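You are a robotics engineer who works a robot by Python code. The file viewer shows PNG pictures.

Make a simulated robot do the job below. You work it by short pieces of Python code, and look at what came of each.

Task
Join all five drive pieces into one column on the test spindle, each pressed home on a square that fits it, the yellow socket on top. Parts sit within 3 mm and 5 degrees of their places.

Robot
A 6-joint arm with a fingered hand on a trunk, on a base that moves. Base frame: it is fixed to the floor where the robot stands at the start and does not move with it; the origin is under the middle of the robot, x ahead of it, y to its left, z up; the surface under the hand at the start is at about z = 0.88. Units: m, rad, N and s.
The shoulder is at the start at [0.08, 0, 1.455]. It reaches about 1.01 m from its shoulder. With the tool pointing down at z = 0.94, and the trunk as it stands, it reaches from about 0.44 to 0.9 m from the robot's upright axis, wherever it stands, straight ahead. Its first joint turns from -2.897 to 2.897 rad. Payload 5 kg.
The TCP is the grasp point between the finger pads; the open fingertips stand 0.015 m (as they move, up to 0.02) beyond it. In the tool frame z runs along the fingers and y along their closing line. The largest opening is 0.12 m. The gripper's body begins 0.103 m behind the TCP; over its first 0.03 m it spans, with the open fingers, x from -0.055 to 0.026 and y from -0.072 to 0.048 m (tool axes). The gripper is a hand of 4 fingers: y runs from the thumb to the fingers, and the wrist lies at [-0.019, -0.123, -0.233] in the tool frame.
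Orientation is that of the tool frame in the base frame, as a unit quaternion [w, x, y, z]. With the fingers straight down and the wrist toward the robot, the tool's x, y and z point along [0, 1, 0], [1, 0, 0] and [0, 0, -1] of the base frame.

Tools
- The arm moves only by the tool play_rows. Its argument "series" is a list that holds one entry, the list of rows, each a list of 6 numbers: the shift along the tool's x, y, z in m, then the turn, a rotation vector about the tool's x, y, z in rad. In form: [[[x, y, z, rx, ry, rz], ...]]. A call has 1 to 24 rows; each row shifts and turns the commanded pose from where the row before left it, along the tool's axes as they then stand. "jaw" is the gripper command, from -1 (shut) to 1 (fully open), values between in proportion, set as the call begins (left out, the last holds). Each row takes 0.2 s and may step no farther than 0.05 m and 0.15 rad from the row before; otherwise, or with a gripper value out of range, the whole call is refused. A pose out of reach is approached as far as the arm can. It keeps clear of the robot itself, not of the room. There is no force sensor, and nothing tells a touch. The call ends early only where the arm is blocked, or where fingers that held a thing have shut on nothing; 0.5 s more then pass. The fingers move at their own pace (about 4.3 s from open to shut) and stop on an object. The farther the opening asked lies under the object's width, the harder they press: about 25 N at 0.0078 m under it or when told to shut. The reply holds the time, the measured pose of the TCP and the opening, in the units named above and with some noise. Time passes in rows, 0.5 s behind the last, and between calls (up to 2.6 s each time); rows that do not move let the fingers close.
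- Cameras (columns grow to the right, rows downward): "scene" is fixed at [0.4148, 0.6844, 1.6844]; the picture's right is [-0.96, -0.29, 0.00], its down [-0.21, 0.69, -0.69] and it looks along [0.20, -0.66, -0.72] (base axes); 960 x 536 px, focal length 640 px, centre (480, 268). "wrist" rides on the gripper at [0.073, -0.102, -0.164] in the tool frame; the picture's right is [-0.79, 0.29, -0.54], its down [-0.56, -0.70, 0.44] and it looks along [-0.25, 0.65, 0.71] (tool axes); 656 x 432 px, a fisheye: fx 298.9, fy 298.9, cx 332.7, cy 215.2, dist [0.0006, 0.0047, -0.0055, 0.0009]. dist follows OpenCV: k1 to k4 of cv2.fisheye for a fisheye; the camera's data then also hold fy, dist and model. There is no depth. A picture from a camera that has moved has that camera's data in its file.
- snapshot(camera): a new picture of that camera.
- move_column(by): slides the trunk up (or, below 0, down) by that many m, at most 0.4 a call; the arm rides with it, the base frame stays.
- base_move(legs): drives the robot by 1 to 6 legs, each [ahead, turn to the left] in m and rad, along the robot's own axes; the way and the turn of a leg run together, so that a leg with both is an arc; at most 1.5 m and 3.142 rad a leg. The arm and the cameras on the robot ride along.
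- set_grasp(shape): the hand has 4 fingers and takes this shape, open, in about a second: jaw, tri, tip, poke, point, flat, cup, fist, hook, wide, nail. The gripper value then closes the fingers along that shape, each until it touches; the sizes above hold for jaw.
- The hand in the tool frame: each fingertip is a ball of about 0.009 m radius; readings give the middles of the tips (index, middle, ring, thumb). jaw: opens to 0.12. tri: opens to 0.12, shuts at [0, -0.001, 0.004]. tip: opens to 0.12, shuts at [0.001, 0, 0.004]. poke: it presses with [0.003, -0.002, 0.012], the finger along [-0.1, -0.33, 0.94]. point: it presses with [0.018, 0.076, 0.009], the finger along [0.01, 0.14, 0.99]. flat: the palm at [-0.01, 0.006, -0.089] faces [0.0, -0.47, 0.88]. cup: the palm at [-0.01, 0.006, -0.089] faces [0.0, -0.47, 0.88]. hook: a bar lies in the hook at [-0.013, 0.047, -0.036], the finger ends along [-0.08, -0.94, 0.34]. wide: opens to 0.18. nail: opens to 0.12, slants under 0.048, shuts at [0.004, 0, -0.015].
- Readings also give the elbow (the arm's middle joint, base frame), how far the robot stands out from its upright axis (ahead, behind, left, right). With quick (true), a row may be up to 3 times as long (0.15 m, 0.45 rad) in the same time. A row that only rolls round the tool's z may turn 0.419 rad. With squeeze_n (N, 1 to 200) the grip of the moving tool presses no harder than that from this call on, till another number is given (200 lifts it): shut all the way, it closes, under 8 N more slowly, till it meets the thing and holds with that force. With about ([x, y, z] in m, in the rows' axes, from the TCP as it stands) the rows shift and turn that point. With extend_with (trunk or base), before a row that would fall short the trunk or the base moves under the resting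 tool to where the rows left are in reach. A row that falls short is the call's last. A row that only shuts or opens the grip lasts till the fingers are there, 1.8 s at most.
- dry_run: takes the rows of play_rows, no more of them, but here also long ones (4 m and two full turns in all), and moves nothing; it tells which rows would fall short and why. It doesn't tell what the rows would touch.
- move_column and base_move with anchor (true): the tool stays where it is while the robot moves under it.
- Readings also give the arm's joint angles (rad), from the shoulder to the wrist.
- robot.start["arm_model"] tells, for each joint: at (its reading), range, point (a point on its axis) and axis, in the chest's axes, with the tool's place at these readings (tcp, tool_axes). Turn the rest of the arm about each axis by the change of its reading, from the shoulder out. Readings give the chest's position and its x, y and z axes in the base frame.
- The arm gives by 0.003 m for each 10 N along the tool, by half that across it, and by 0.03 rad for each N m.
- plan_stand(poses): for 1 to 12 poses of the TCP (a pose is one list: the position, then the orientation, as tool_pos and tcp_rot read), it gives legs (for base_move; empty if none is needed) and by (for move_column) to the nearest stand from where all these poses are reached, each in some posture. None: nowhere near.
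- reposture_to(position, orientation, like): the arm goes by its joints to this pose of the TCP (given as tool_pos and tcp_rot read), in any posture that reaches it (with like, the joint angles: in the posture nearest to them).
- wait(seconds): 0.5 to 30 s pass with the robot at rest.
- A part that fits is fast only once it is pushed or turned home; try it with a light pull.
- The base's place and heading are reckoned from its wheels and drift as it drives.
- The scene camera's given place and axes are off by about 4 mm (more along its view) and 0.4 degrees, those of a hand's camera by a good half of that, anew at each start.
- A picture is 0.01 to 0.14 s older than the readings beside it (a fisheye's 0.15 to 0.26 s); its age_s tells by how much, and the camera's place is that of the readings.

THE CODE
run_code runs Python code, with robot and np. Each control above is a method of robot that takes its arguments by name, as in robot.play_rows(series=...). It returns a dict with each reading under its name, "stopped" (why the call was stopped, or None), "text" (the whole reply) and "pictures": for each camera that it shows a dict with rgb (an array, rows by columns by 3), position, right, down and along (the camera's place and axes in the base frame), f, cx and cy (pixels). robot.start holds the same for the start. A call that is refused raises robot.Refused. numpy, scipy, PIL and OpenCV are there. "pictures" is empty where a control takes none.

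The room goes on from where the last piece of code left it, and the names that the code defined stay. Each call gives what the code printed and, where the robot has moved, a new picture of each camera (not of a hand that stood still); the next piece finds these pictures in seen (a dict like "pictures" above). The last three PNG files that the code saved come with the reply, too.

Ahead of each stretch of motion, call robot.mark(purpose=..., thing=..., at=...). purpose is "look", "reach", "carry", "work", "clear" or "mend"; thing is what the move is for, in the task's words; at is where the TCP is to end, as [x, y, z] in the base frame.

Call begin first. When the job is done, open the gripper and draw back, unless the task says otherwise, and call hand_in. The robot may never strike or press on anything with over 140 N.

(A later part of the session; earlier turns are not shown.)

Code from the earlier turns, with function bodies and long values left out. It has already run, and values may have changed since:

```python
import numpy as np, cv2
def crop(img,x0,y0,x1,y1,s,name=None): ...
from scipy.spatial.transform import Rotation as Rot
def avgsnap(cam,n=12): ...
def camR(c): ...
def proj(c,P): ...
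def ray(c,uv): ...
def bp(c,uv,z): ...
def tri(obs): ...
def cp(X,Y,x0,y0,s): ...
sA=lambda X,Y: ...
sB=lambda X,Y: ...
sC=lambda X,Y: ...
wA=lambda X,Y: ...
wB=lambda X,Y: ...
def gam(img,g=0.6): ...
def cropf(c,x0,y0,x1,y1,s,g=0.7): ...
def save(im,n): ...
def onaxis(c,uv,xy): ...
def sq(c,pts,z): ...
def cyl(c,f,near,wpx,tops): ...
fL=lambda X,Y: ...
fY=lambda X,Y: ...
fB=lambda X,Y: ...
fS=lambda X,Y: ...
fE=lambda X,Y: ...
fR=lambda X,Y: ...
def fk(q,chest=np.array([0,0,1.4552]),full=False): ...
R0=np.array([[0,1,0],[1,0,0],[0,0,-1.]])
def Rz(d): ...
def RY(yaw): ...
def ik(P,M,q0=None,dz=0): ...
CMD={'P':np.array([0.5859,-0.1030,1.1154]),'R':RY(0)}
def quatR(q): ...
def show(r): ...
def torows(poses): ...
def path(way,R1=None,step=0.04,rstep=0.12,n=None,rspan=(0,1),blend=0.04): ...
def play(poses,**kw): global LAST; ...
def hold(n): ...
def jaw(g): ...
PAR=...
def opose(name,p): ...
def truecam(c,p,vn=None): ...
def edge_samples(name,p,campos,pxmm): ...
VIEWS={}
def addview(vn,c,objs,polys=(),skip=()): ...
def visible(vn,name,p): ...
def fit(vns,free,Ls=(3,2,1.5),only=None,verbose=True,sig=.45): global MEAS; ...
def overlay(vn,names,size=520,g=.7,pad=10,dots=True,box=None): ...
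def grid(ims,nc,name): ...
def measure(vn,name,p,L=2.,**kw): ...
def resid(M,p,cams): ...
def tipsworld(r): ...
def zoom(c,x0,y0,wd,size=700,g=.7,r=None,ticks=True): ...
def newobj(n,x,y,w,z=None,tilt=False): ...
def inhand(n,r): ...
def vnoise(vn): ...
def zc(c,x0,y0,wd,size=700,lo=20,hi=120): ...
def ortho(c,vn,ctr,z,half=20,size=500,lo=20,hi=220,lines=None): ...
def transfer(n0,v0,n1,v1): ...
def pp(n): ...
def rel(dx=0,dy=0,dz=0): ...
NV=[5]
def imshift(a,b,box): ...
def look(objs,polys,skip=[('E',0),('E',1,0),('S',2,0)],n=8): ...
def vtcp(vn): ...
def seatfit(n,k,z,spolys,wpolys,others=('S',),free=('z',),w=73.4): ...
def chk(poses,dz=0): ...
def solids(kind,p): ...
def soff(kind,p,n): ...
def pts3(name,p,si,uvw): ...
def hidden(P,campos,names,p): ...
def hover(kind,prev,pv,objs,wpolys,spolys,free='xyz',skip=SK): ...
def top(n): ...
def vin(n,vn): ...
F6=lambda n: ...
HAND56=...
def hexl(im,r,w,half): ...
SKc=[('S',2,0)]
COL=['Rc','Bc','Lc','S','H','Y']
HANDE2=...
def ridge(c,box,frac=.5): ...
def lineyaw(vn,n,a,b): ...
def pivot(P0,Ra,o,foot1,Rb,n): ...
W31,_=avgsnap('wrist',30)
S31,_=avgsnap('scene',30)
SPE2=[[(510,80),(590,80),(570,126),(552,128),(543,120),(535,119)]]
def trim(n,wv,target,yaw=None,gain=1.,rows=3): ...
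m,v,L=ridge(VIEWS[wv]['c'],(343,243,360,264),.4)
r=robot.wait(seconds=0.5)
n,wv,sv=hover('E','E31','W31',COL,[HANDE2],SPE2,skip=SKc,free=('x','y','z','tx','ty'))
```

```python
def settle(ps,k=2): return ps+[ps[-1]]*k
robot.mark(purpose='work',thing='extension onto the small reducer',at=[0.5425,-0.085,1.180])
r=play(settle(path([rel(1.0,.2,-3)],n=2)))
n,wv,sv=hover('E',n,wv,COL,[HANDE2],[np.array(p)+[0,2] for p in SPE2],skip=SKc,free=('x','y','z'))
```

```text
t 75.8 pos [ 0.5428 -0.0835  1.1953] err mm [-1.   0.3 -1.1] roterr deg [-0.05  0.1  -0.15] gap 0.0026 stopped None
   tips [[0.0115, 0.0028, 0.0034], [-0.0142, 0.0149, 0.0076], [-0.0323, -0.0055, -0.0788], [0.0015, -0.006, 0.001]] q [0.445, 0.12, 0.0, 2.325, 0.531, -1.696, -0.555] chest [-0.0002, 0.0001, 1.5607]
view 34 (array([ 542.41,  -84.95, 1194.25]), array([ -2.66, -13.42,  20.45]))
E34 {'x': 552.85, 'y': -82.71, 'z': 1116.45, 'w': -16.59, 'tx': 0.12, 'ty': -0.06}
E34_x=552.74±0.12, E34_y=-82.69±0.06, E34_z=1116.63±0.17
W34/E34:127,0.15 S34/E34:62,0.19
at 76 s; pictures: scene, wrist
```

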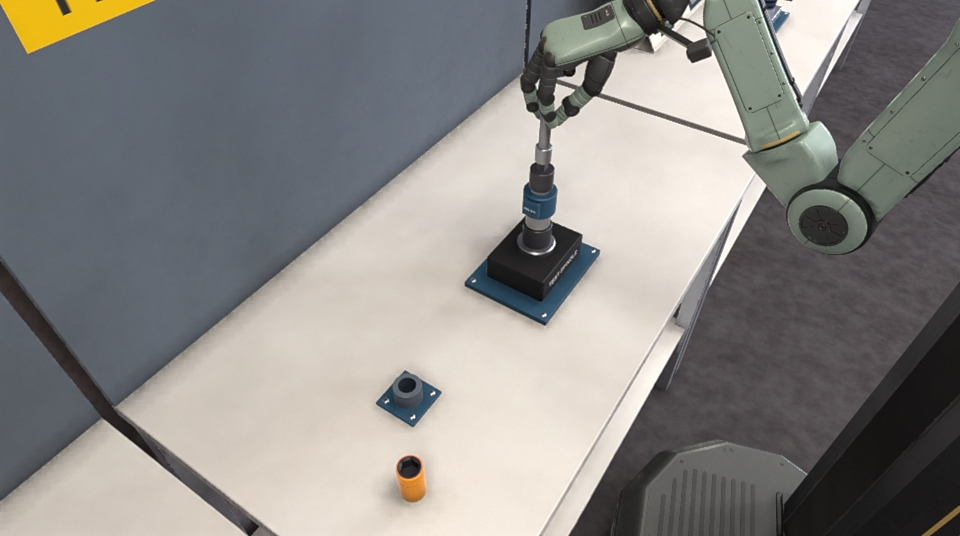

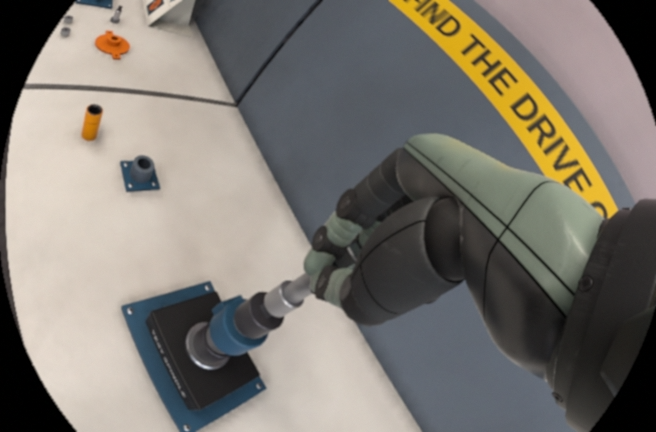

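```python
r=play(settle([(rel(-.25,-.35,-.5),CMD['R']),(rel(-.25,-.35,-1.5),CMD['R']),(rel(-.25,-.35,-3),CMD['R']),(rel(-.25,-.35,-4.5),CMD['R'])],1))
n,wv,sv=hover('E',n,wv,COL,[HANDE2],[np.array(p)+[0,4] for p in SPE2],skip=SKc,free=('x','y','z','tx','ty'))
```

```text
t 76.9 pos [ 0.5431 -0.0846  1.1903] err mm [-0.5 -0.4 -1.6] roterr deg [-0.05  0.1  -0.15] gap 0.0026 stopped None
   tips [[0.0115, 0.0028, 0.0034], [-0.0142, 0.0149, 0.0076], [-0.0323, -0.0055, -0.0788], [0.0015, -0.006, 0.001]] q [0.443, 0.112, 0.0, 2.318, 0.531, -1.682, -0.564] chest [-0.0003, 0.0002, 1.5607]
view 35 (array([ 542.23,  -85.05, 1190.72]), array([ -2.71, -13.52,  20.45]))
E35 {'x': 552.7, 'y': -82.84, 'z': 1113.13, 'w': -16.59, 'tx': 0.09, 'ty': -0.16}
E35_x=552.83±0.17, E35_y=-83.31±0.10, E35_z=1112.55±0.17, E35_tx=-0.29±0.23, E35_ty=-0.01±0.26
W35/E35:128,0.16 S35/E35:62,0.20
at 77 s; pictures: scene, wrist
```

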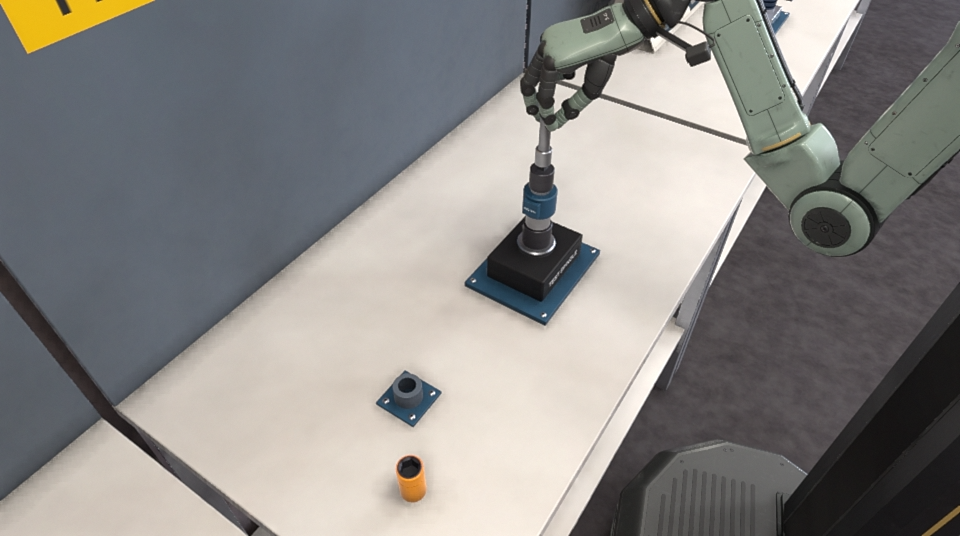

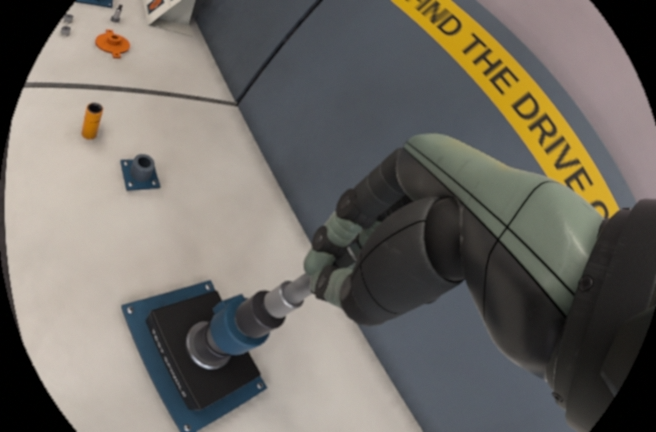

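```python
r=play(path([rel(0,0,-13)],n=4))
n,wv,sv=hover('E',n,wv,COL,[HANDE2],[np.array(p)+[0,11] for p in SPE2],skip=SKc,free=('x','y','z','tx','ty'))
if PAR[n+'_z']<1106:
    r=play(settle(path([rel(0,0,-10)],n=4),1))
    n,wv,sv=hover('E',n,wv,COL,[HANDE2],[np.array(p)+[0,12] for p in SPE2],skip=SKc,free=('x','y','z','tx','ty'))
grid([overlay(wv,[n,'Rc'],750,box=(235,220,140)),overlay(sv,[n,'Rc'],750,box=(490,90,110))],2,'a.png')
```

```text
t 78.1 pos [ 0.5422 -0.086   1.1811] err mm [-1.4 -1.8  2.2] roterr deg [ 0.1  -0.28 -0.13] gap 0.0026 stopped None
   tips [[0.0115, 0.0028, 0.0034], [-0.0142, 0.0149, 0.0076], [-0.0323, -0.0055, -0.0788], [0.0015, -0.006, 0.001]] q [0.449, 0.091, 0.0, 2.304, 0.532, -1.648, -0.583] chest [-0.0004, -0.0011, 1.5596]
view 36 (array([ 541.6 ,  -85.75, 1180.44]), array([ -2.72, -13.74,  20.44]))
E36 {'x': 552.51, 'y': -83.95, 'z': 1102.31, 'w': -16.6, 'tx': -0.25, 'ty': -0.23}
E36_x=552.66±0.18, E36_y=-83.68±0.10, E36_z=1102.91±0.18, E36_tx=-0.14±0.22, E36_ty=-0.40±0.30
W36/E36:124,0.14 S36/E36:60,0.18
t 79.3 pos [ 0.542  -0.0849  1.1795] err mm [-1.6 -0.7 10.6] roterr deg [-0.07 -1.14 -0.12] gap 0.0024 stopped None
   tips [[0.0115, 0.0028, 0.0034], [-0.0142, 0.0149, 0.0076], [-0.0323, -0.0055, -0.0788], [0.0015, -0.006, 0.001]] q [0.449, 0.08, 0.0, 2.302, 0.534, -1.625, -0.592] chest [-0.0026, 0.0003, 1.5603]
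view 37 (array([ 541.61,  -85.51, 1178.57]), array([ -2.83, -14.49,  20.36]))
E37 {'x': 553.69, 'y': -83.42, 'z': 1101.18, 'w': -16.66, 'tx': -0.11, 'ty': -1.15}
E37_x=552.57±0.19, E37_y=-83.50±0.11, E37_z=1102.06±0.18, E37_tx=-0.27±0.24, E37_ty=-0.30±0.32
W37/E37:127,0.20 S37/E37:61,0.20
at 79 s; pictures: scene, wrist, a.png
```

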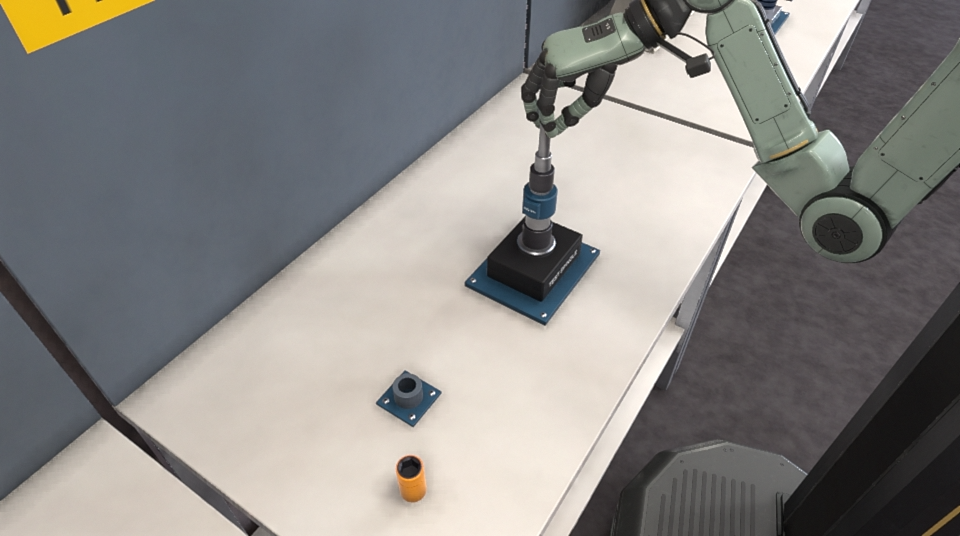

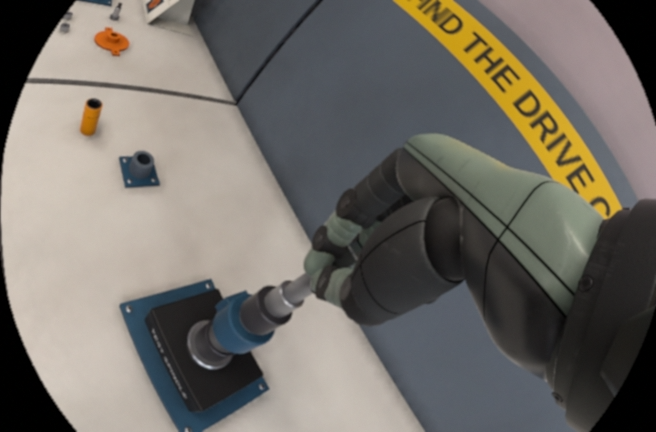

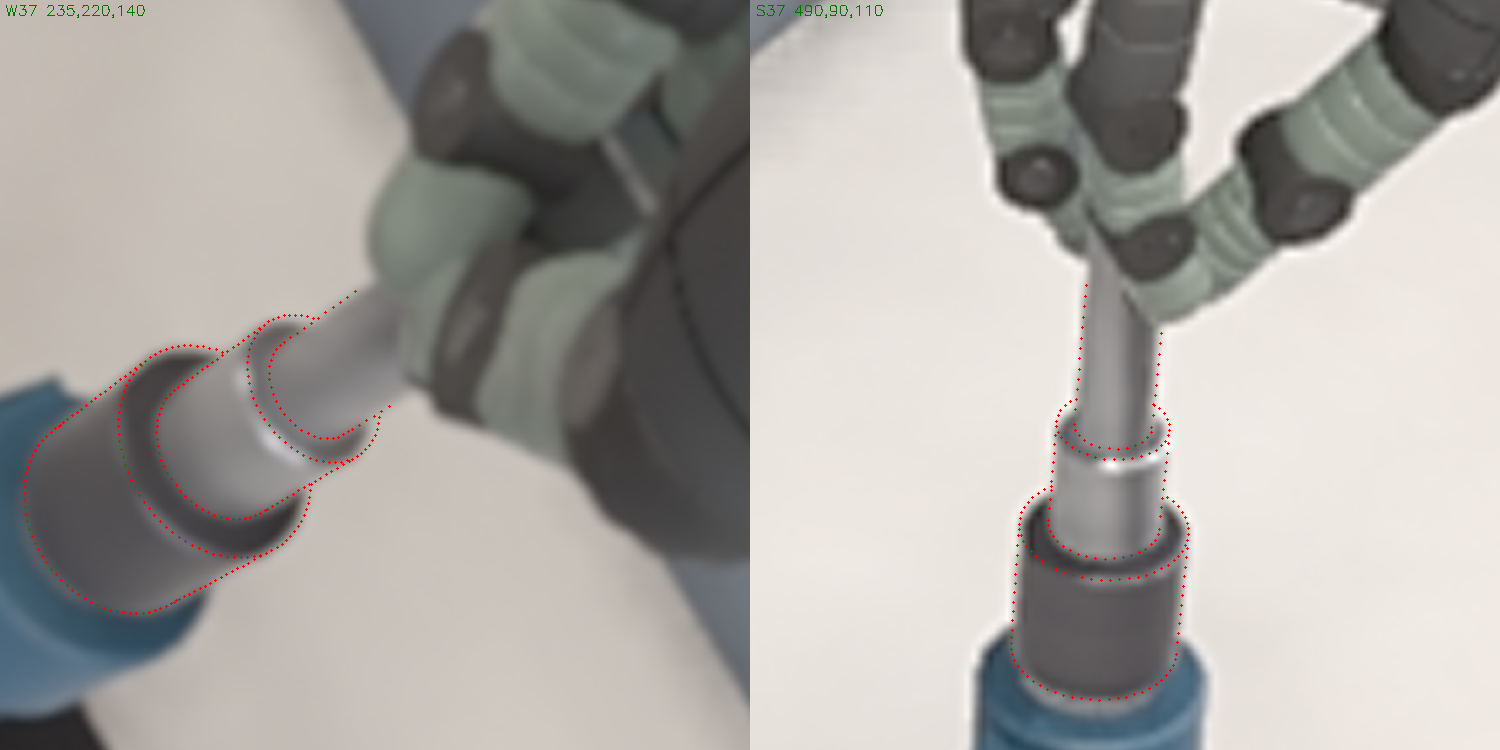

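```python
robot.mark(purpose='work',thing='light pull on the extension',at=[0.542,-0.085,1.181])
r=play(settle(path([rel(0,0,17)],n=5),1))
n,wv,sv=hover('E',n,wv,COL,[HANDE2],[np.array(p)+[0,12] for p in SPE2],skip=SKc,free=('x','y','z','tx','ty'))
print(imshift(S37,S38,(530,142,556,172)))
```

```text
t 80.6 pos [ 0.5427 -0.0856  1.182 ] err mm [-0.9 -1.4 -3.9] roterr deg [-0.12  0.17 -0.32] gap 0.002 stopped None
   tips [[0.0108, 0.0026, 0.0029], [-0.0146, 0.0156, 0.0075], [-0.0323, -0.0055, -0.0788], [0.0015, -0.006, 0.001]] q [0.443, 0.096, 0.0, 2.307, 0.527, -1.663, -0.576] chest [0.0021, 0.0001, 1.5597]
view 38 (array([ 541.77,  -85.57, 1180.12]), array([ -2.72, -13.3 ,  20.47]))
E38 {'x': 551.15, 'y': -83.7, 'z': 1103.41, 'w': -16.58, 'tx': -0.38, 'ty': 0.88}
E38_x=552.55±0.19, E38_y=-83.36±0.11, E38_z=1102.27±0.19, E38_tx=-0.14±0.23, E38_ty=-0.17±0.33
W38/E38:130,0.19 S38/E38:60,0.21
(array([-0.06, -0.09]), 0.996)
at 81 s; pictures: scene, wrist
```

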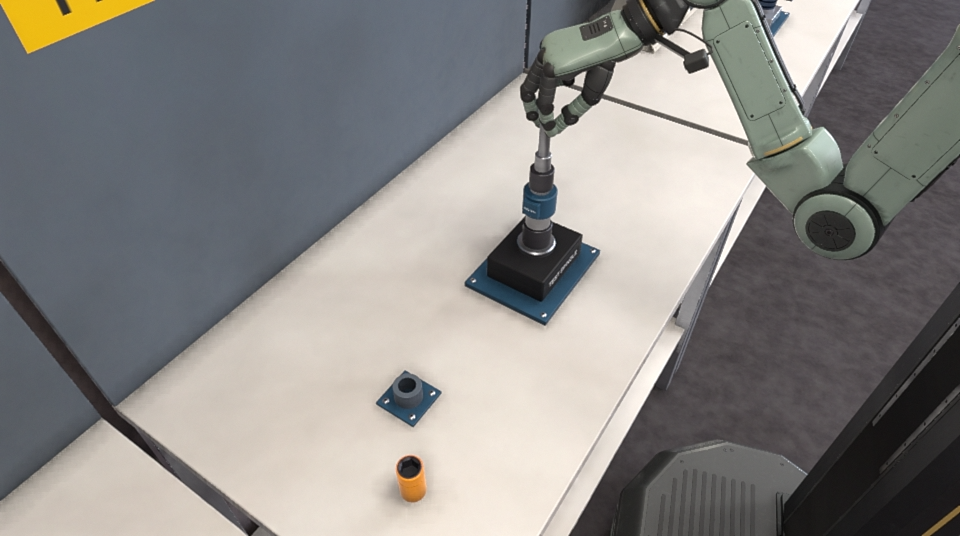

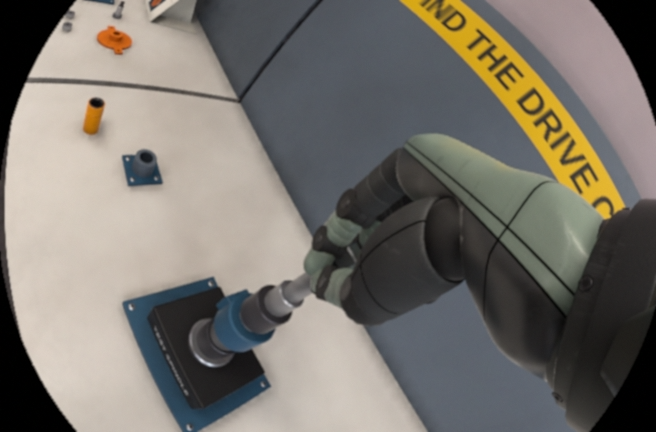

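```python
def RT(yaw,tilt): return Rz(yaw)@Rot.from_euler('y',-tilt,degrees=True).as_matrix()@R0
for tilt in(8,10,12):
    for y,z in[(20,1.262),(20,1.243),(15,1.262),(-12,1.243),(-40,1.243),(-45,1.243)]:
        q,e=ik(np.array([.552,-.083,z]),RT(y,tilt),dz=.105);print(tilt,y,z,q.round(2),round(e,4))
    q,e=ik(np.array([.609,.356,.918]),RT(15,tilt),dz=.105);print(' grasp',q.round(2),round(e,4))
```

```text
8 20 1.262 [ 0.43  0.35  0.    2.31  0.57 -1.98 -0.36] 0.0
8 20 1.243 [ 0.43  0.31  0.    2.3   0.56 -1.93 -0.39] 0.0
8 15 1.262 [ 0.41  0.34  0.    2.34  0.5  -1.97 -0.31] 0.0
8 -12 1.243 [ 0.22  0.24  0.    2.42  0.01 -1.87 -0.  ] 0.0
8 -40 1.243 [-0.    0.26  0.    2.37 -0.51 -1.94  0.34] 0.0
8 -45 1.243 [-0.03  0.28  0.    2.35 -0.59 -1.96  0.4 ] 0.0
 grasp [-0.66  0.27  0.    1.27 -0.38 -0.84  0.55] 0.0
10 20 1.262 [ 0.45  0.33  0.    2.32  0.6  -1.94 -0.37] 0.0
10 20 1.243 [ 0.45  0.29  0.    2.31  0.58 -1.89 -0.4 ] 0.0
10 15 1.262 [ 0.42  0.31  0.    2.35  0.51 -1.93 -0.31] 0.0
10 -12 1.243 [ 0.22  0.21  0.    2.44  0.01 -1.83 -0.  ] 0.0
10 -40 1.243 [-0.02  0.24  0.    2.39 -0.53 -1.9   0.35] 0.0
10 -45 1.243 [-0.05  0.26  0.    2.36 -0.62 -1.92  0.41] 0.0
 grasp [-0.66  0.26  0.    1.28 -0.41 -0.8   0.58] 0.0
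12 20 1.262 [ 0.46  0.31  0.    2.33  0.62 -1.9  -0.38] 0.0
12 20 1.243 [ 0.46  0.27  0.    2.32  0.61 -1.85 -0.41] 0.0
12 15 1.262 [ 0.43  0.29  0.    2.37  0.53 -1.89 -0.32] 0.0
12 -12 1.243 [ 0.22  0.18  0.    2.45  0.01 -1.78 -0.  ] 0.0
12 -40 1.243 [-0.03  0.22  0.    2.4  -0.55 -1.86  0.36] 0.0
12 -45 1.243 [-0.07  0.23  0.    2.37 -0.64 -1.88  0.42] 0.0
 grasp [-0.67  0.24  0.    1.28 -0.45 -0.76  0.61] 0.0
at 81 s; pictures: none, as the robot has not moved
```

```python
robot.mark(purpose='clear',thing='extension (fourth drive piece)',at=[0.547,-0.081,1.183])
p0=rel(0,0,-3);X,Y_=CMD['R'][:,0],CMD['R'][:,1]
r=play([(p0+X*a*1e-3+Y_*b*1e-3,CMD['R']) for a,b in[(0,0),(1,0),(2,.5),(2.5,1.5),(2.5,3),(2.5,4.5),(2.5,6),(2.5,7)]],jaw=jaw(0.058))
W39,_=avgsnap('wrist');S39,_=avgsnap('scene');NV[0]=39
print(imshift(S37,S39,(530,142,556,172)))
grid([zoom(W39,240,200,140,700),zoom(S39,490,85,110,700)],2,'a.png')
```

```text
t 82.6 pos [ 0.5469 -0.0795  1.1833] err mm [-2.2 -0.1 -0.9] roterr deg [-0.02 -0.05 -0.15] gap 0.058 stopped None
   tips [[0.0104, 0.0381, 0.0052], [-0.0106, 0.0379, 0.0051], [-0.0332, -0.0082, -0.0653], [-0.0003, -0.0395, 0.0038]] q [0.426, 0.103, 0.0, 2.3, 0.517, -1.653, -0.565] chest [0.0005, 0.0002, 1.5588]
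(array([ 0.  , -0.05]), 0.999)
at 83 s; pictures: scene, wrist, a.png
```

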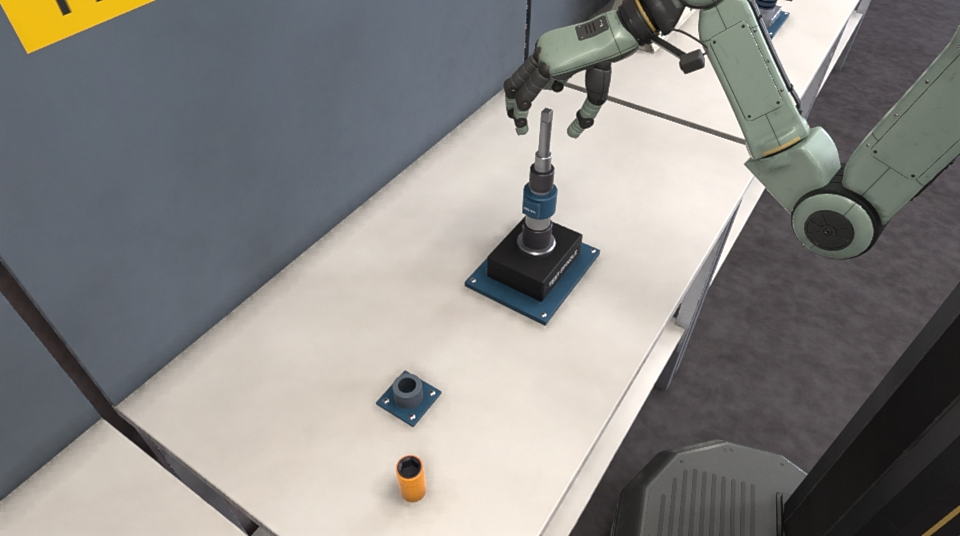

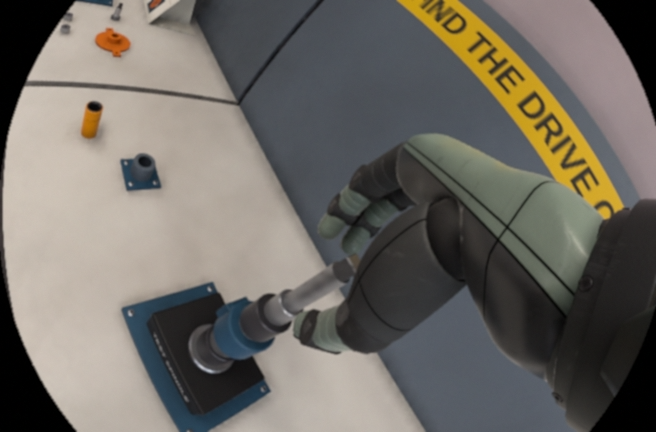

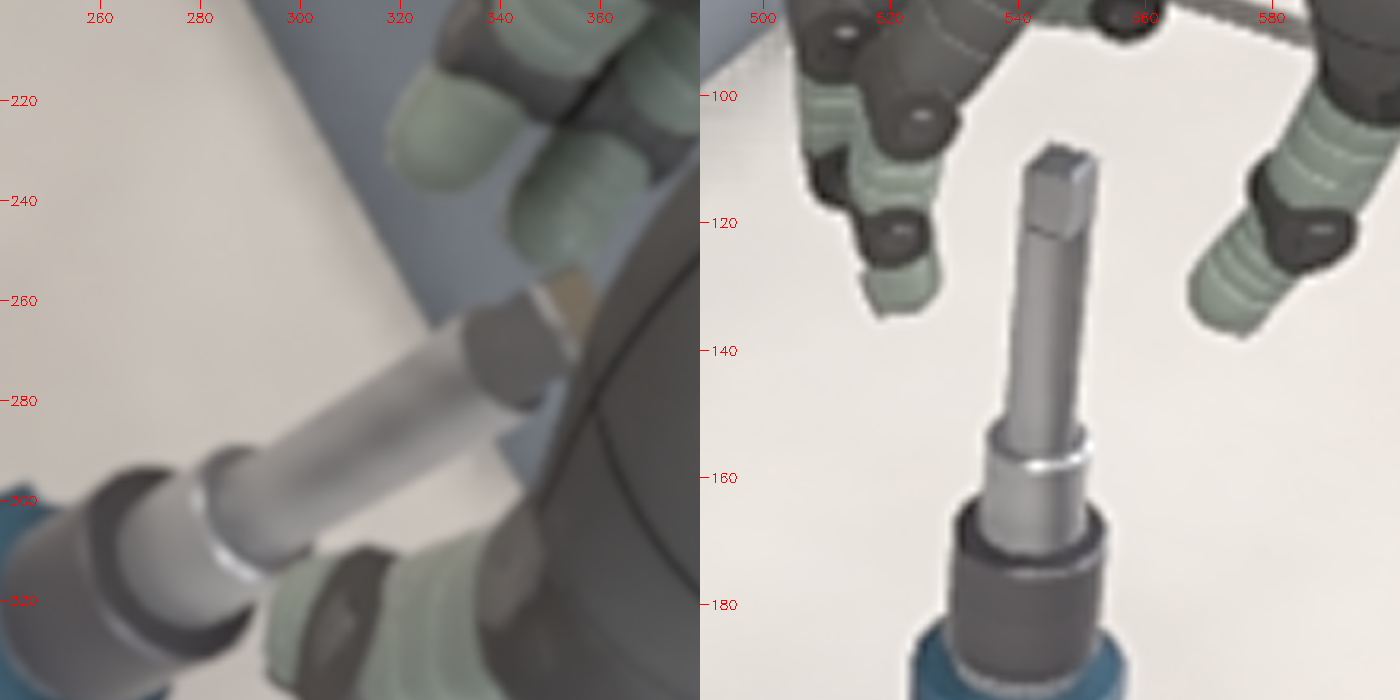

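```python
newobj('Ec',552.55,-83.4,-16.5,1102.15,True);COL=['Ec','Rc','Bc','Lc','S','H']
addview('W39',W39,COL+['Y'],polys=[HAND56],skip=SKc);addview('S39',S39,COL,skip=SKc)
fit(['W39'],vnoise('W39'),only=COL[1:]+['Y'],verbose=False)
fit(['W39','S39'],F6('Ec'),only=['Ec'],Ls=(2,1.5));print(top('Ec'))
ps=settle(path([rel(0,2,36),[0.565,0.02,1.22],[0.6095,0.3565,1.04],[0.6095,0.3565,0.972]],RT(12,8),rspan=(.2,.9),blend=.035),1)
assert chk(ps,.105)<1e-3
robot.mark(purpose='reach',thing='yellow socket',at=[0.609,0.356,0.918])
r=play(ps)
W40,_=avgsnap('wrist',20);S40,_=avgsnap('scene',16);NV[0]=40
addview('W40',W40,['Y'],polys=[HAND56]);fit(['W40'],vnoise('W40'),Ls=(3,2,1.5),verbose=2);print(vtcp('W40'),imshift(S39,S40,(394,470,430,505)))
grid([overlay('W40','Y',500),hexl(ortho(W40,'W40',(PAR['Y_px'],PAR['Y_py']),PAR['zt']+PAR['Y_h'],lo=10,hi=110),14,PAR['Y_w'],20),zoom(S40,350,390,130,500,r=r)],3,'a.png')
```

```text
Ec_x=552.43±0.13, Ec_y=-83.45±0.09, Ec_z=1101.99±0.13, Ec_w=-17.81±2.18, Ec_tx=-0.01±0.10, Ec_ty=-0.01±0.13
W39/Ec:158,0.16 S39/Ec:105,0.18
[ 552.4244  -83.435  1200.3888]
ik worst 0.0 margin 0.191 last q [-0.67  0.27  0.    1.43 -0.38 -1.01  0.55]
t 86.3 pos [0.6095 0.3569 0.9691] err mm [ 0.   0.4 -2.9] roterr deg [-0.03  0.01  0.12] gap 0.0579 stopped None
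   tips [[0.0104, 0.0381, 0.0052], [-0.0106, 0.0379, 0.0051], [-0.0332, -0.0082, -0.0653], [-0.0003, -0.0395, 0.0038]] q [-0.674, 0.274, 0.0, 1.426, -0.384, -1.005, 0.553] chest [0.0005, 0.0003, 1.5588]
W40_nx=0.39±0.31, W40_ny=-0.46±0.30, W40_nz=-0.43±0.37, W40_na=0.01±0.07, W40_nb=0.00±0.08, W40_nc=-0.00±0.09
W40/Y:155,0.20
(array([607.91, 355.89, 970.1 ]), array([ 0.88, -7.97, 12.  ])) (array([0.24, 0.11]), 0.967)
at 86 s; pictures: scene, wrist, a.png
```

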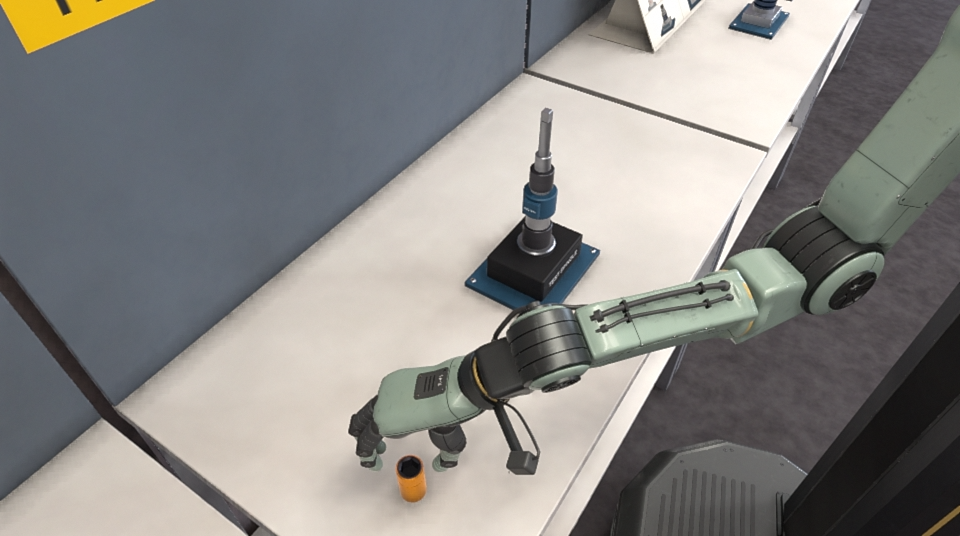

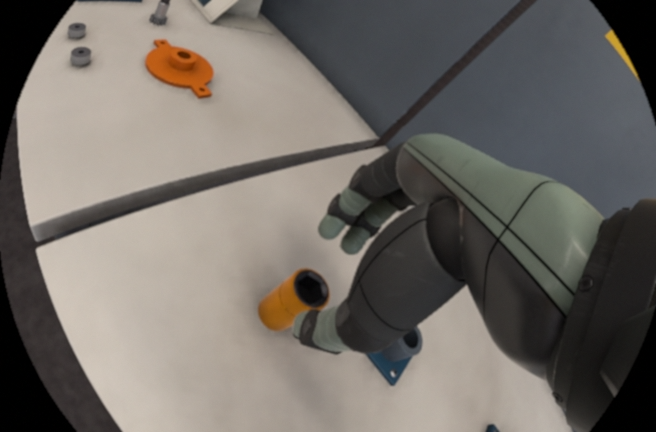

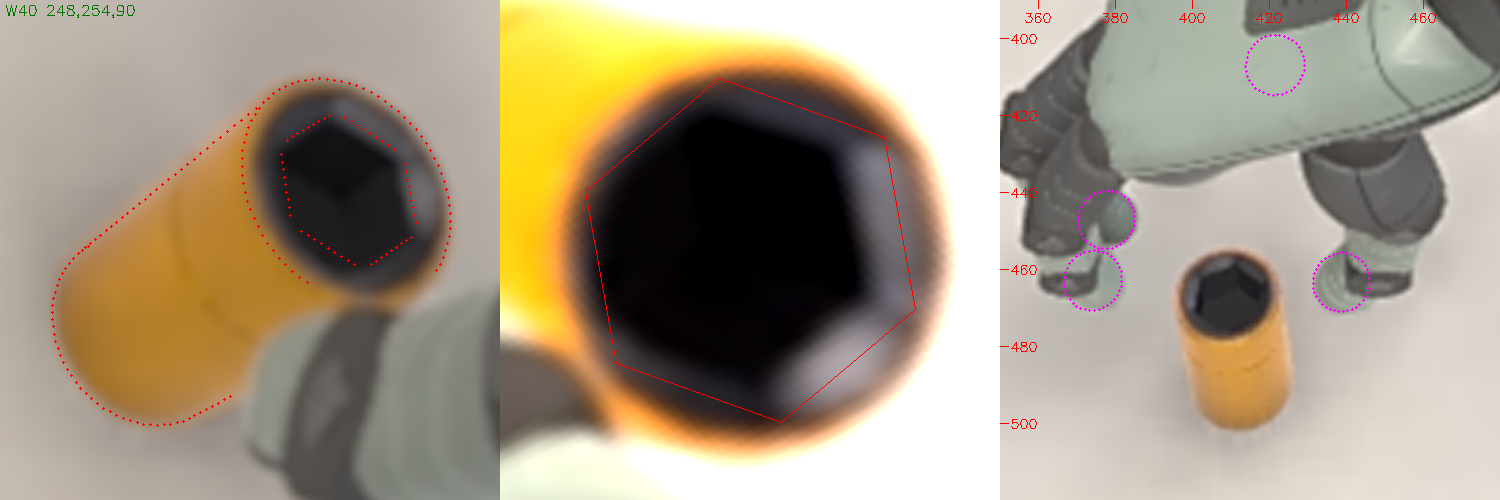

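```python
PAR['Y_s']=0
fit(['S0','W1','W3','W25','W26','W27','W40'],['Y_r','Y_h','Y_x','Y_w','Y_px','Y_py']+vnoise('W40'),only=['Y'],Ls=(2,1.5))
r=play(path([rel(-.2,0,-52)],n=5))
S,_=avgsnap('scene',4);d=imshift(S40,S,(400,489,426,505));print(d)
if abs(r['tool_pos'][2]-.9175)<.003 and np.abs(d[0]).max()<1.5:
    r=play(hold(1),jaw=-1,squeeze_n=40)
W41,_=avgsnap('wrist',16);S41,_=avgsnap('scene',16);NV[0]=41
grid([zoom(W41,260,200,140,r=r),zoom(S41,365,425,90,r=r)],2,'a.png')
```

```text
Y_r=16.36±0.03, Y_h=64.53±0.08, Y_x=11.46±0.08, Y_w=39.24±1.27, Y_px=608.99±0.04, Y_py=355.92±0.04
S0/Y:147,0.33 W1/Y:179,0.30 W3/Y:184,0.30 W25/Y:155,0.28 W26/Y:164,0.33 W27/Y:178,0.34 W40/Y:163,0.23
t 87.8 pos [0.6093 0.3565 0.9192] err mm [-0.   0.  -0.8] roterr deg [-0.03  0.01  0.12] gap 0.0579 stopped None
   tips [[0.0104, 0.0381, 0.0052], [-0.0106, 0.0379, 0.0051], [-0.0332, -0.0082, -0.0653], [-0.0003, -0.0395, 0.0038]] q [-0.674, 0.283, 0.0, 1.264, -0.429, -0.864, 0.628] chest [0.0003, 0.0002, 1.5588]
(array([ 0.3 , -0.02]), 0.983)
t 89.7 pos [0.6091 0.357  0.919 ] err mm [-0.2  0.5 -1. ] roterr deg [0.04 0.09 0.13] gap 0.0238 stopped None
   tips [[0.0123, 0.02, 0.0049], [-0.0115, 0.0227, 0.0046], [-0.0332, -0.0083, -0.0716], [0.0006, -0.0242, 0.0036]] q [-0.674, 0.283, 0.0, 1.264, -0.429, -0.864, 0.63] chest [0.0005, 0.0002, 1.5588]
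at 90 s; pictures: scene, wrist, a.png
```

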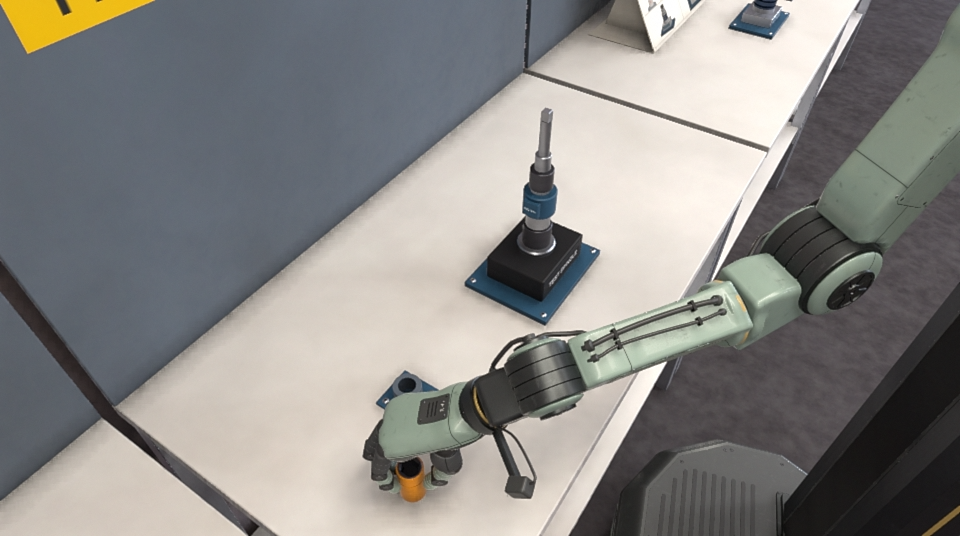

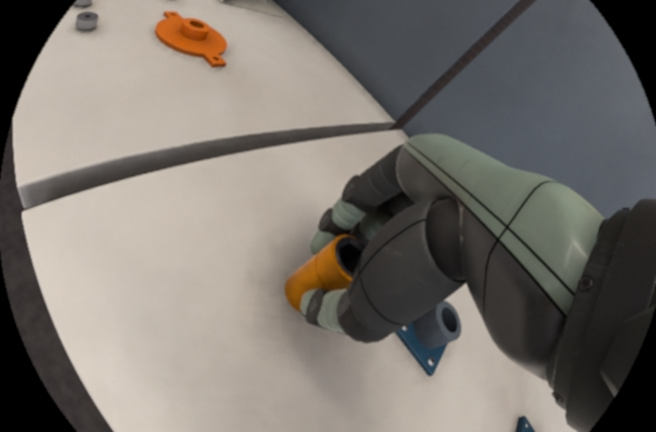

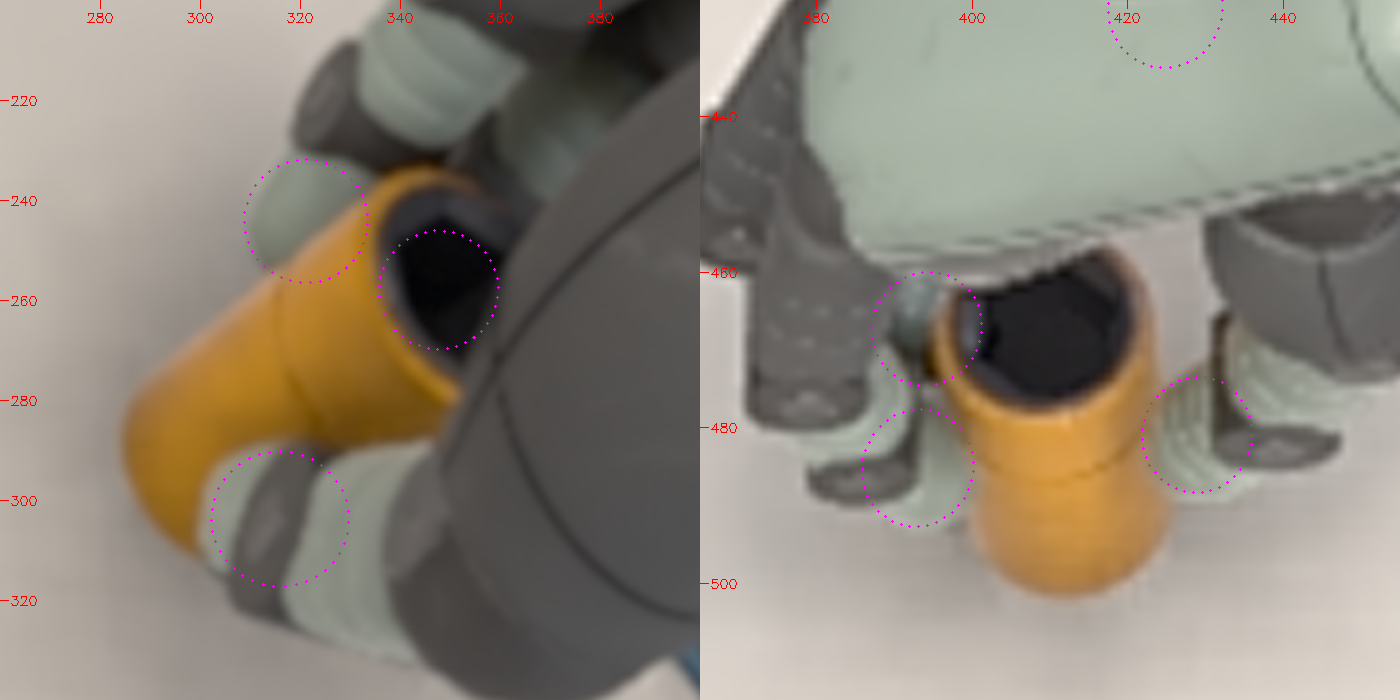

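```python
HANDY=[(410,128),(656,190),(656,432),(540,385),(497,352),(465,286),(420,322),(370,348),(335,337),(302,326),(297,310),(299,296),(310,286),(324,286),(346,286),(352,274),(357,260),(364,246),(380,228),(345,229),(335,233),(318,251),(308,250),(310,235),(320,205),(350,175),(400,145)]
fr=newobj('Y41',PAR['Y_px'],PAR['Y_py'],39.6,PAR['zt'],True)
addview('W41',W41,['Y41','H'],polys=[HANDY]);addview('S41',S41,['Y41'],polys=[[(385,463),(405,463),(420,457),(430,450),(385,440)],[(390,478),(398,478),(401,486),(399,492),(390,492)],[(424,473),(435,470),(435,490),(425,489),(421,481)]])
fit(['S41','W41'],[f for f in fr if f[-2:] not in('_z','_w')]+vnoise('W41'),Ls=(3,2,1.5),verbose=2)
grid([overlay('W41',['Y41'],500),overlay('S41',['Y41'],500),hexl(ortho(W41,'W41',top('Y41')[:2],top('Y41')[2],lo=5,hi=70),14,39.6,20),hexl(ortho(S41,None,top('Y41')[:2],top('Y41')[2],lo=5,hi=70),14,39.6,20)],4,'b.png')
o,M=vin('Y41','W41');print(o,M)
assert np.hypot(PAR['Y41_tx'],PAR['Y41_ty'])<2
# first try: a hex flat normal (corner + 30 deg) along the square's 73.4 deg
Rg=Rz(43.4)@M.T;print(np.degrees(Rot.from_matrix(Rg@R0.T).as_rotvec()))
goal=(top('Ec')+[0,0,7]-Rg@o+[1.5,.8,1.5])*1e-3;print(goal)
ps=settle(path([[0.607,0.345,1.06],[goal[0]+.012,goal[1]+.09,1.264],[goal[0],goal[1],1.264],goal],Rg,rspan=(.15,.85),blend=.06),3)
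print(len(ps));chk(ps,.104)
```

```text
Y41_x=608.75±0.16, Y41_y=356.64±0.15, Y41_tx=1.16±0.14, Y41_ty=-0.39±0.17, W41_nx=-0.41±0.28, W41_ny=0.27±0.28, W41_nz=-0.13±0.31, W41_na=-0.09±0.07, W41_nb=-0.09±0.07, W41_nc=0.01±0.06
S41/Y41:87,0.22 W41/Y41:109,0.22 W41/H:163,0.13
[-0.2619 -3.1775 39.5619] [[ 0.4634  0.886  -0.0177]
 [ 0.88   -0.4578  0.1266]
 [ 0.104  -0.0742 -0.9918]]
[-0.003  -7.3659 15.8299]
[ 0.5519 -0.0822  1.2485]
21
ik worst 0.0 margin 0.026 last q [ 0.4   0.31  0.    2.33  0.47 -1.95 -0.34]
at 90 s; pictures: b.png
```

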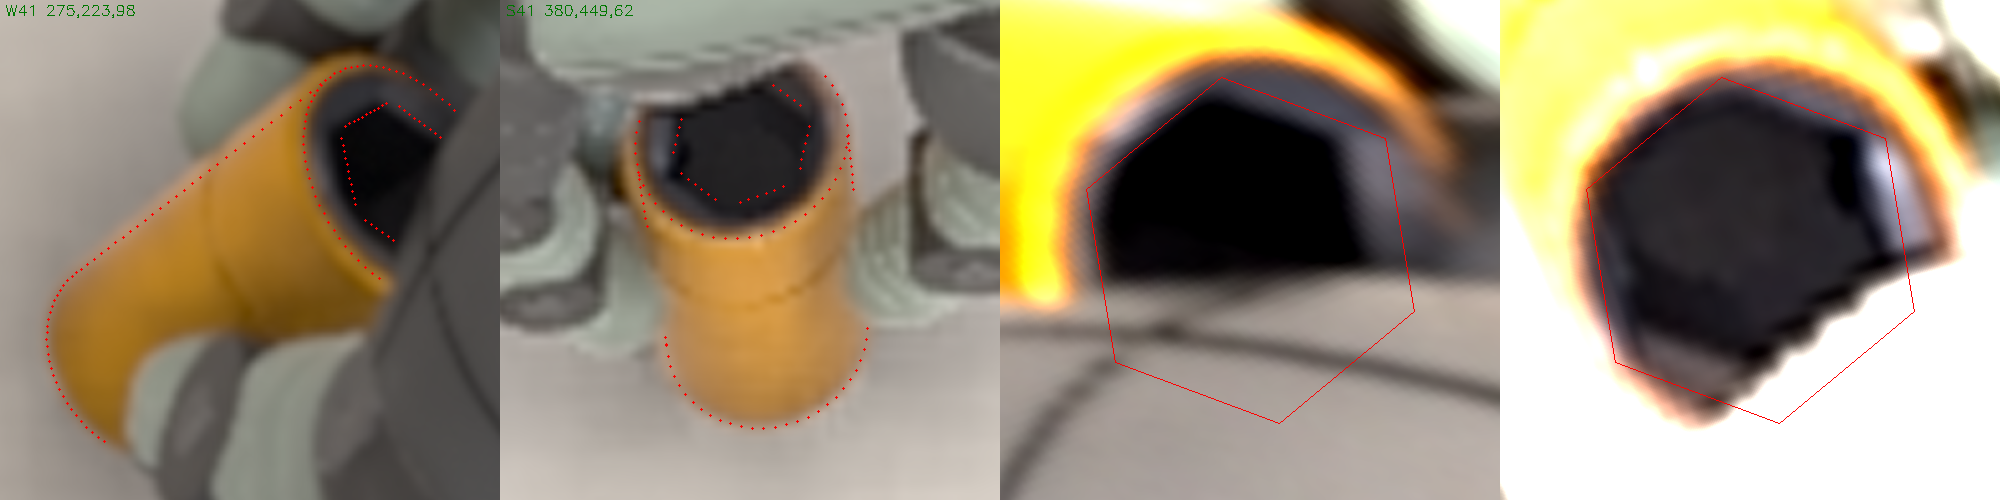

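```python
_solids1=solids
PAR['Y_ri']=14.2;PAR['Y_r']=16.6
def solids(kind,p):
    S=_solids1(kind,p)
    if kind=='Y': S=S+[('cyl',p['Y_ri'],p['Y_ri'],p['Y_h']-5,p['Y_h'],0)]
    return S
_es0=edge_samples
def edge_samples(name,p,campos,pxmm):
    E=_es0(name,p,campos,pxmm)
    if name[0]=='Y': E=E[~((E[:,0]==0)&(E[:,7]==1))&~((E[:,0]==2)&(E[:,7]!=1))]
    return E
fit(['S0','S40','W1','W3','W4','W25','W26','W27','W40'],['Y_r','Y_ri','Y_h','Y_x','Y_w','Y_px','Y_py']+vnoise('W40'),only=['Y'],Ls=(2,1.5))
fit(['S0','S40','W25','W26','W27','W40'],['Y_r','Y_ri','Y_h','Y_x','Y_w','Y_px','Y_py']+sum([vnoise(v) for v in('W25','W26','W27','W40')],[]),only=['Y','H'],Ls=(2,1.5))
fr=newobj('Y41',PAR['Y_px'],PAR['Y_py'],PAR['Y_w'],PAR['zt'],True)
fit(['S41','W41'],[f for f in fr if f[-2:] not in('_z',)]+vnoise('W41'),Ls=(2,1.5),verbose=2)
grid([overlay('W41',['Y41'],500),overlay('S41',['Y41'],500),hexl(ortho(W41,'W41',top('Y41')[:2],top('Y41')[2],lo=5,hi=70),14,39.6,20),overlay('W40','Y',500),overlay('S0','Y',500),overlay('W26','Y',500)],3,'b.png')
```

```text
Traceback (most recent call last):
  File "code69", line 13, in <module>
    fit(['S0','S40','W1','W3','W4','W25','W26','W27','W40'],['Y_r','Y_ri','Y_h','Y_x','Y_w','Y_px','Y_py']+vnoise('W40'),only=['Y'],Ls=(2,1.5))
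    ~~~^^^^^^^^^^^^^^^^^^^^^^^^^^^^^^^^^^^^^^^^^^^^^^^^^^^^^^^^^^^^^^^^^^^^^^^^^^^^^^^^^^^^^^^^^^^^^^^^^^^^^^^^^^^^^^^^^^^^^^^^^^^^^^^^^^^^^^^^
  File "code8", line 111, in fit
    MEAS=[m for vn in vns for n in VIEWS[vn]['objs'] if (only is None or n in only) for m in [measure(vn,n,PAR,L)] if m]
                                   ~~~~~^^^^
KeyError: 'S40'
at 90 s; pictures: none, as the robot has not moved
```

```python
addview('S40',S40,['Y'])
fit(['S0','S40','W1','W3','W4','W25','W26','W27','W40'],['Y_r','Y_ri','Y_h','Y_x','Y_w','Y_px','Y_py']+vnoise('W40'),only=['Y'],Ls=(2,1.5))
fit(['S0','S40','W25','W26','W27','W40'],['Y_r','Y_ri','Y_h','Y_x','Y_w','Y_px','Y_py']+sum([vnoise(v) for v in('W25','W26','W27','W40')],[]),only=['Y','H'],Ls=(2,1.5))
fr=newobj('Y41',PAR['Y_px'],PAR['Y_py'],PAR['Y_w'],PAR['zt'],True)
fit(['S41','W41'],[f for f in fr if f[-2:] not in('_z',)]+vnoise('W41'),Ls=(2,1.5),verbose=2)
grid([overlay('W41',['Y41'],500),overlay('S41',['Y41'],500),hexl(ortho(W41,'W41',top('Y41')[:2],top('Y41')[2],lo=5,hi=70),14,39.6,20),overlay('W40','Y',500),overlay('S0','Y',500),overlay('W26','Y',500)],3,'b.png')
```

```text
Y_r=17.09±0.03, Y_ri=15.93±0.02, Y_h=64.00±0.05, Y_x=11.34±0.07, Y_w=37.89±1.26, Y_px=609.68±0.04, Y_py=355.73±0.02
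S0/Y:142,0.25 S40/Y:139,0.29 W1/Y:187,0.26 W3/Y:189,0.19 W4/Y:198,0.21 W25/Y:184,0.22 W26/Y:204,0.35 W27/Y:208,0.30 W40/Y:168,0.22
Y_r=17.19±0.05, Y_ri=15.88±0.03, Y_h=63.55±0.14, Y_x=11.24±0.07, Y_w=39.19±1.21, Y_px=609.83±0.08, Y_py=355.52±0.07
S0/Y:142,0.28 S0/H:119,0.10 S40/Y:139,0.32 W25/H:154,0.26 W25/Y:182,0.15 W26/H:123,0.23 W26/Y:209,0.22 W27/H:157,0.29 W27/Y:209,0.16 W40/Y:171,0.20
Y41_x=609.54±0.17, Y41_y=355.93±0.16, Y41_w=39.29±4.09, Y41_tx=0.39±0.15, Y41_ty=-0.32±0.17, W41_nx=-0.42±0.27, W41_ny=0.42±0.29, W41_nz=0.03±0.30, W41_na=-0.08±0.07, W41_nb=-0.08±0.07, W41_nc=-0.01±0.06
S41/Y41:82,0.22 W41/Y41:120,0.23 W41/H:163,0.12
at 90 s; pictures: b.png
```

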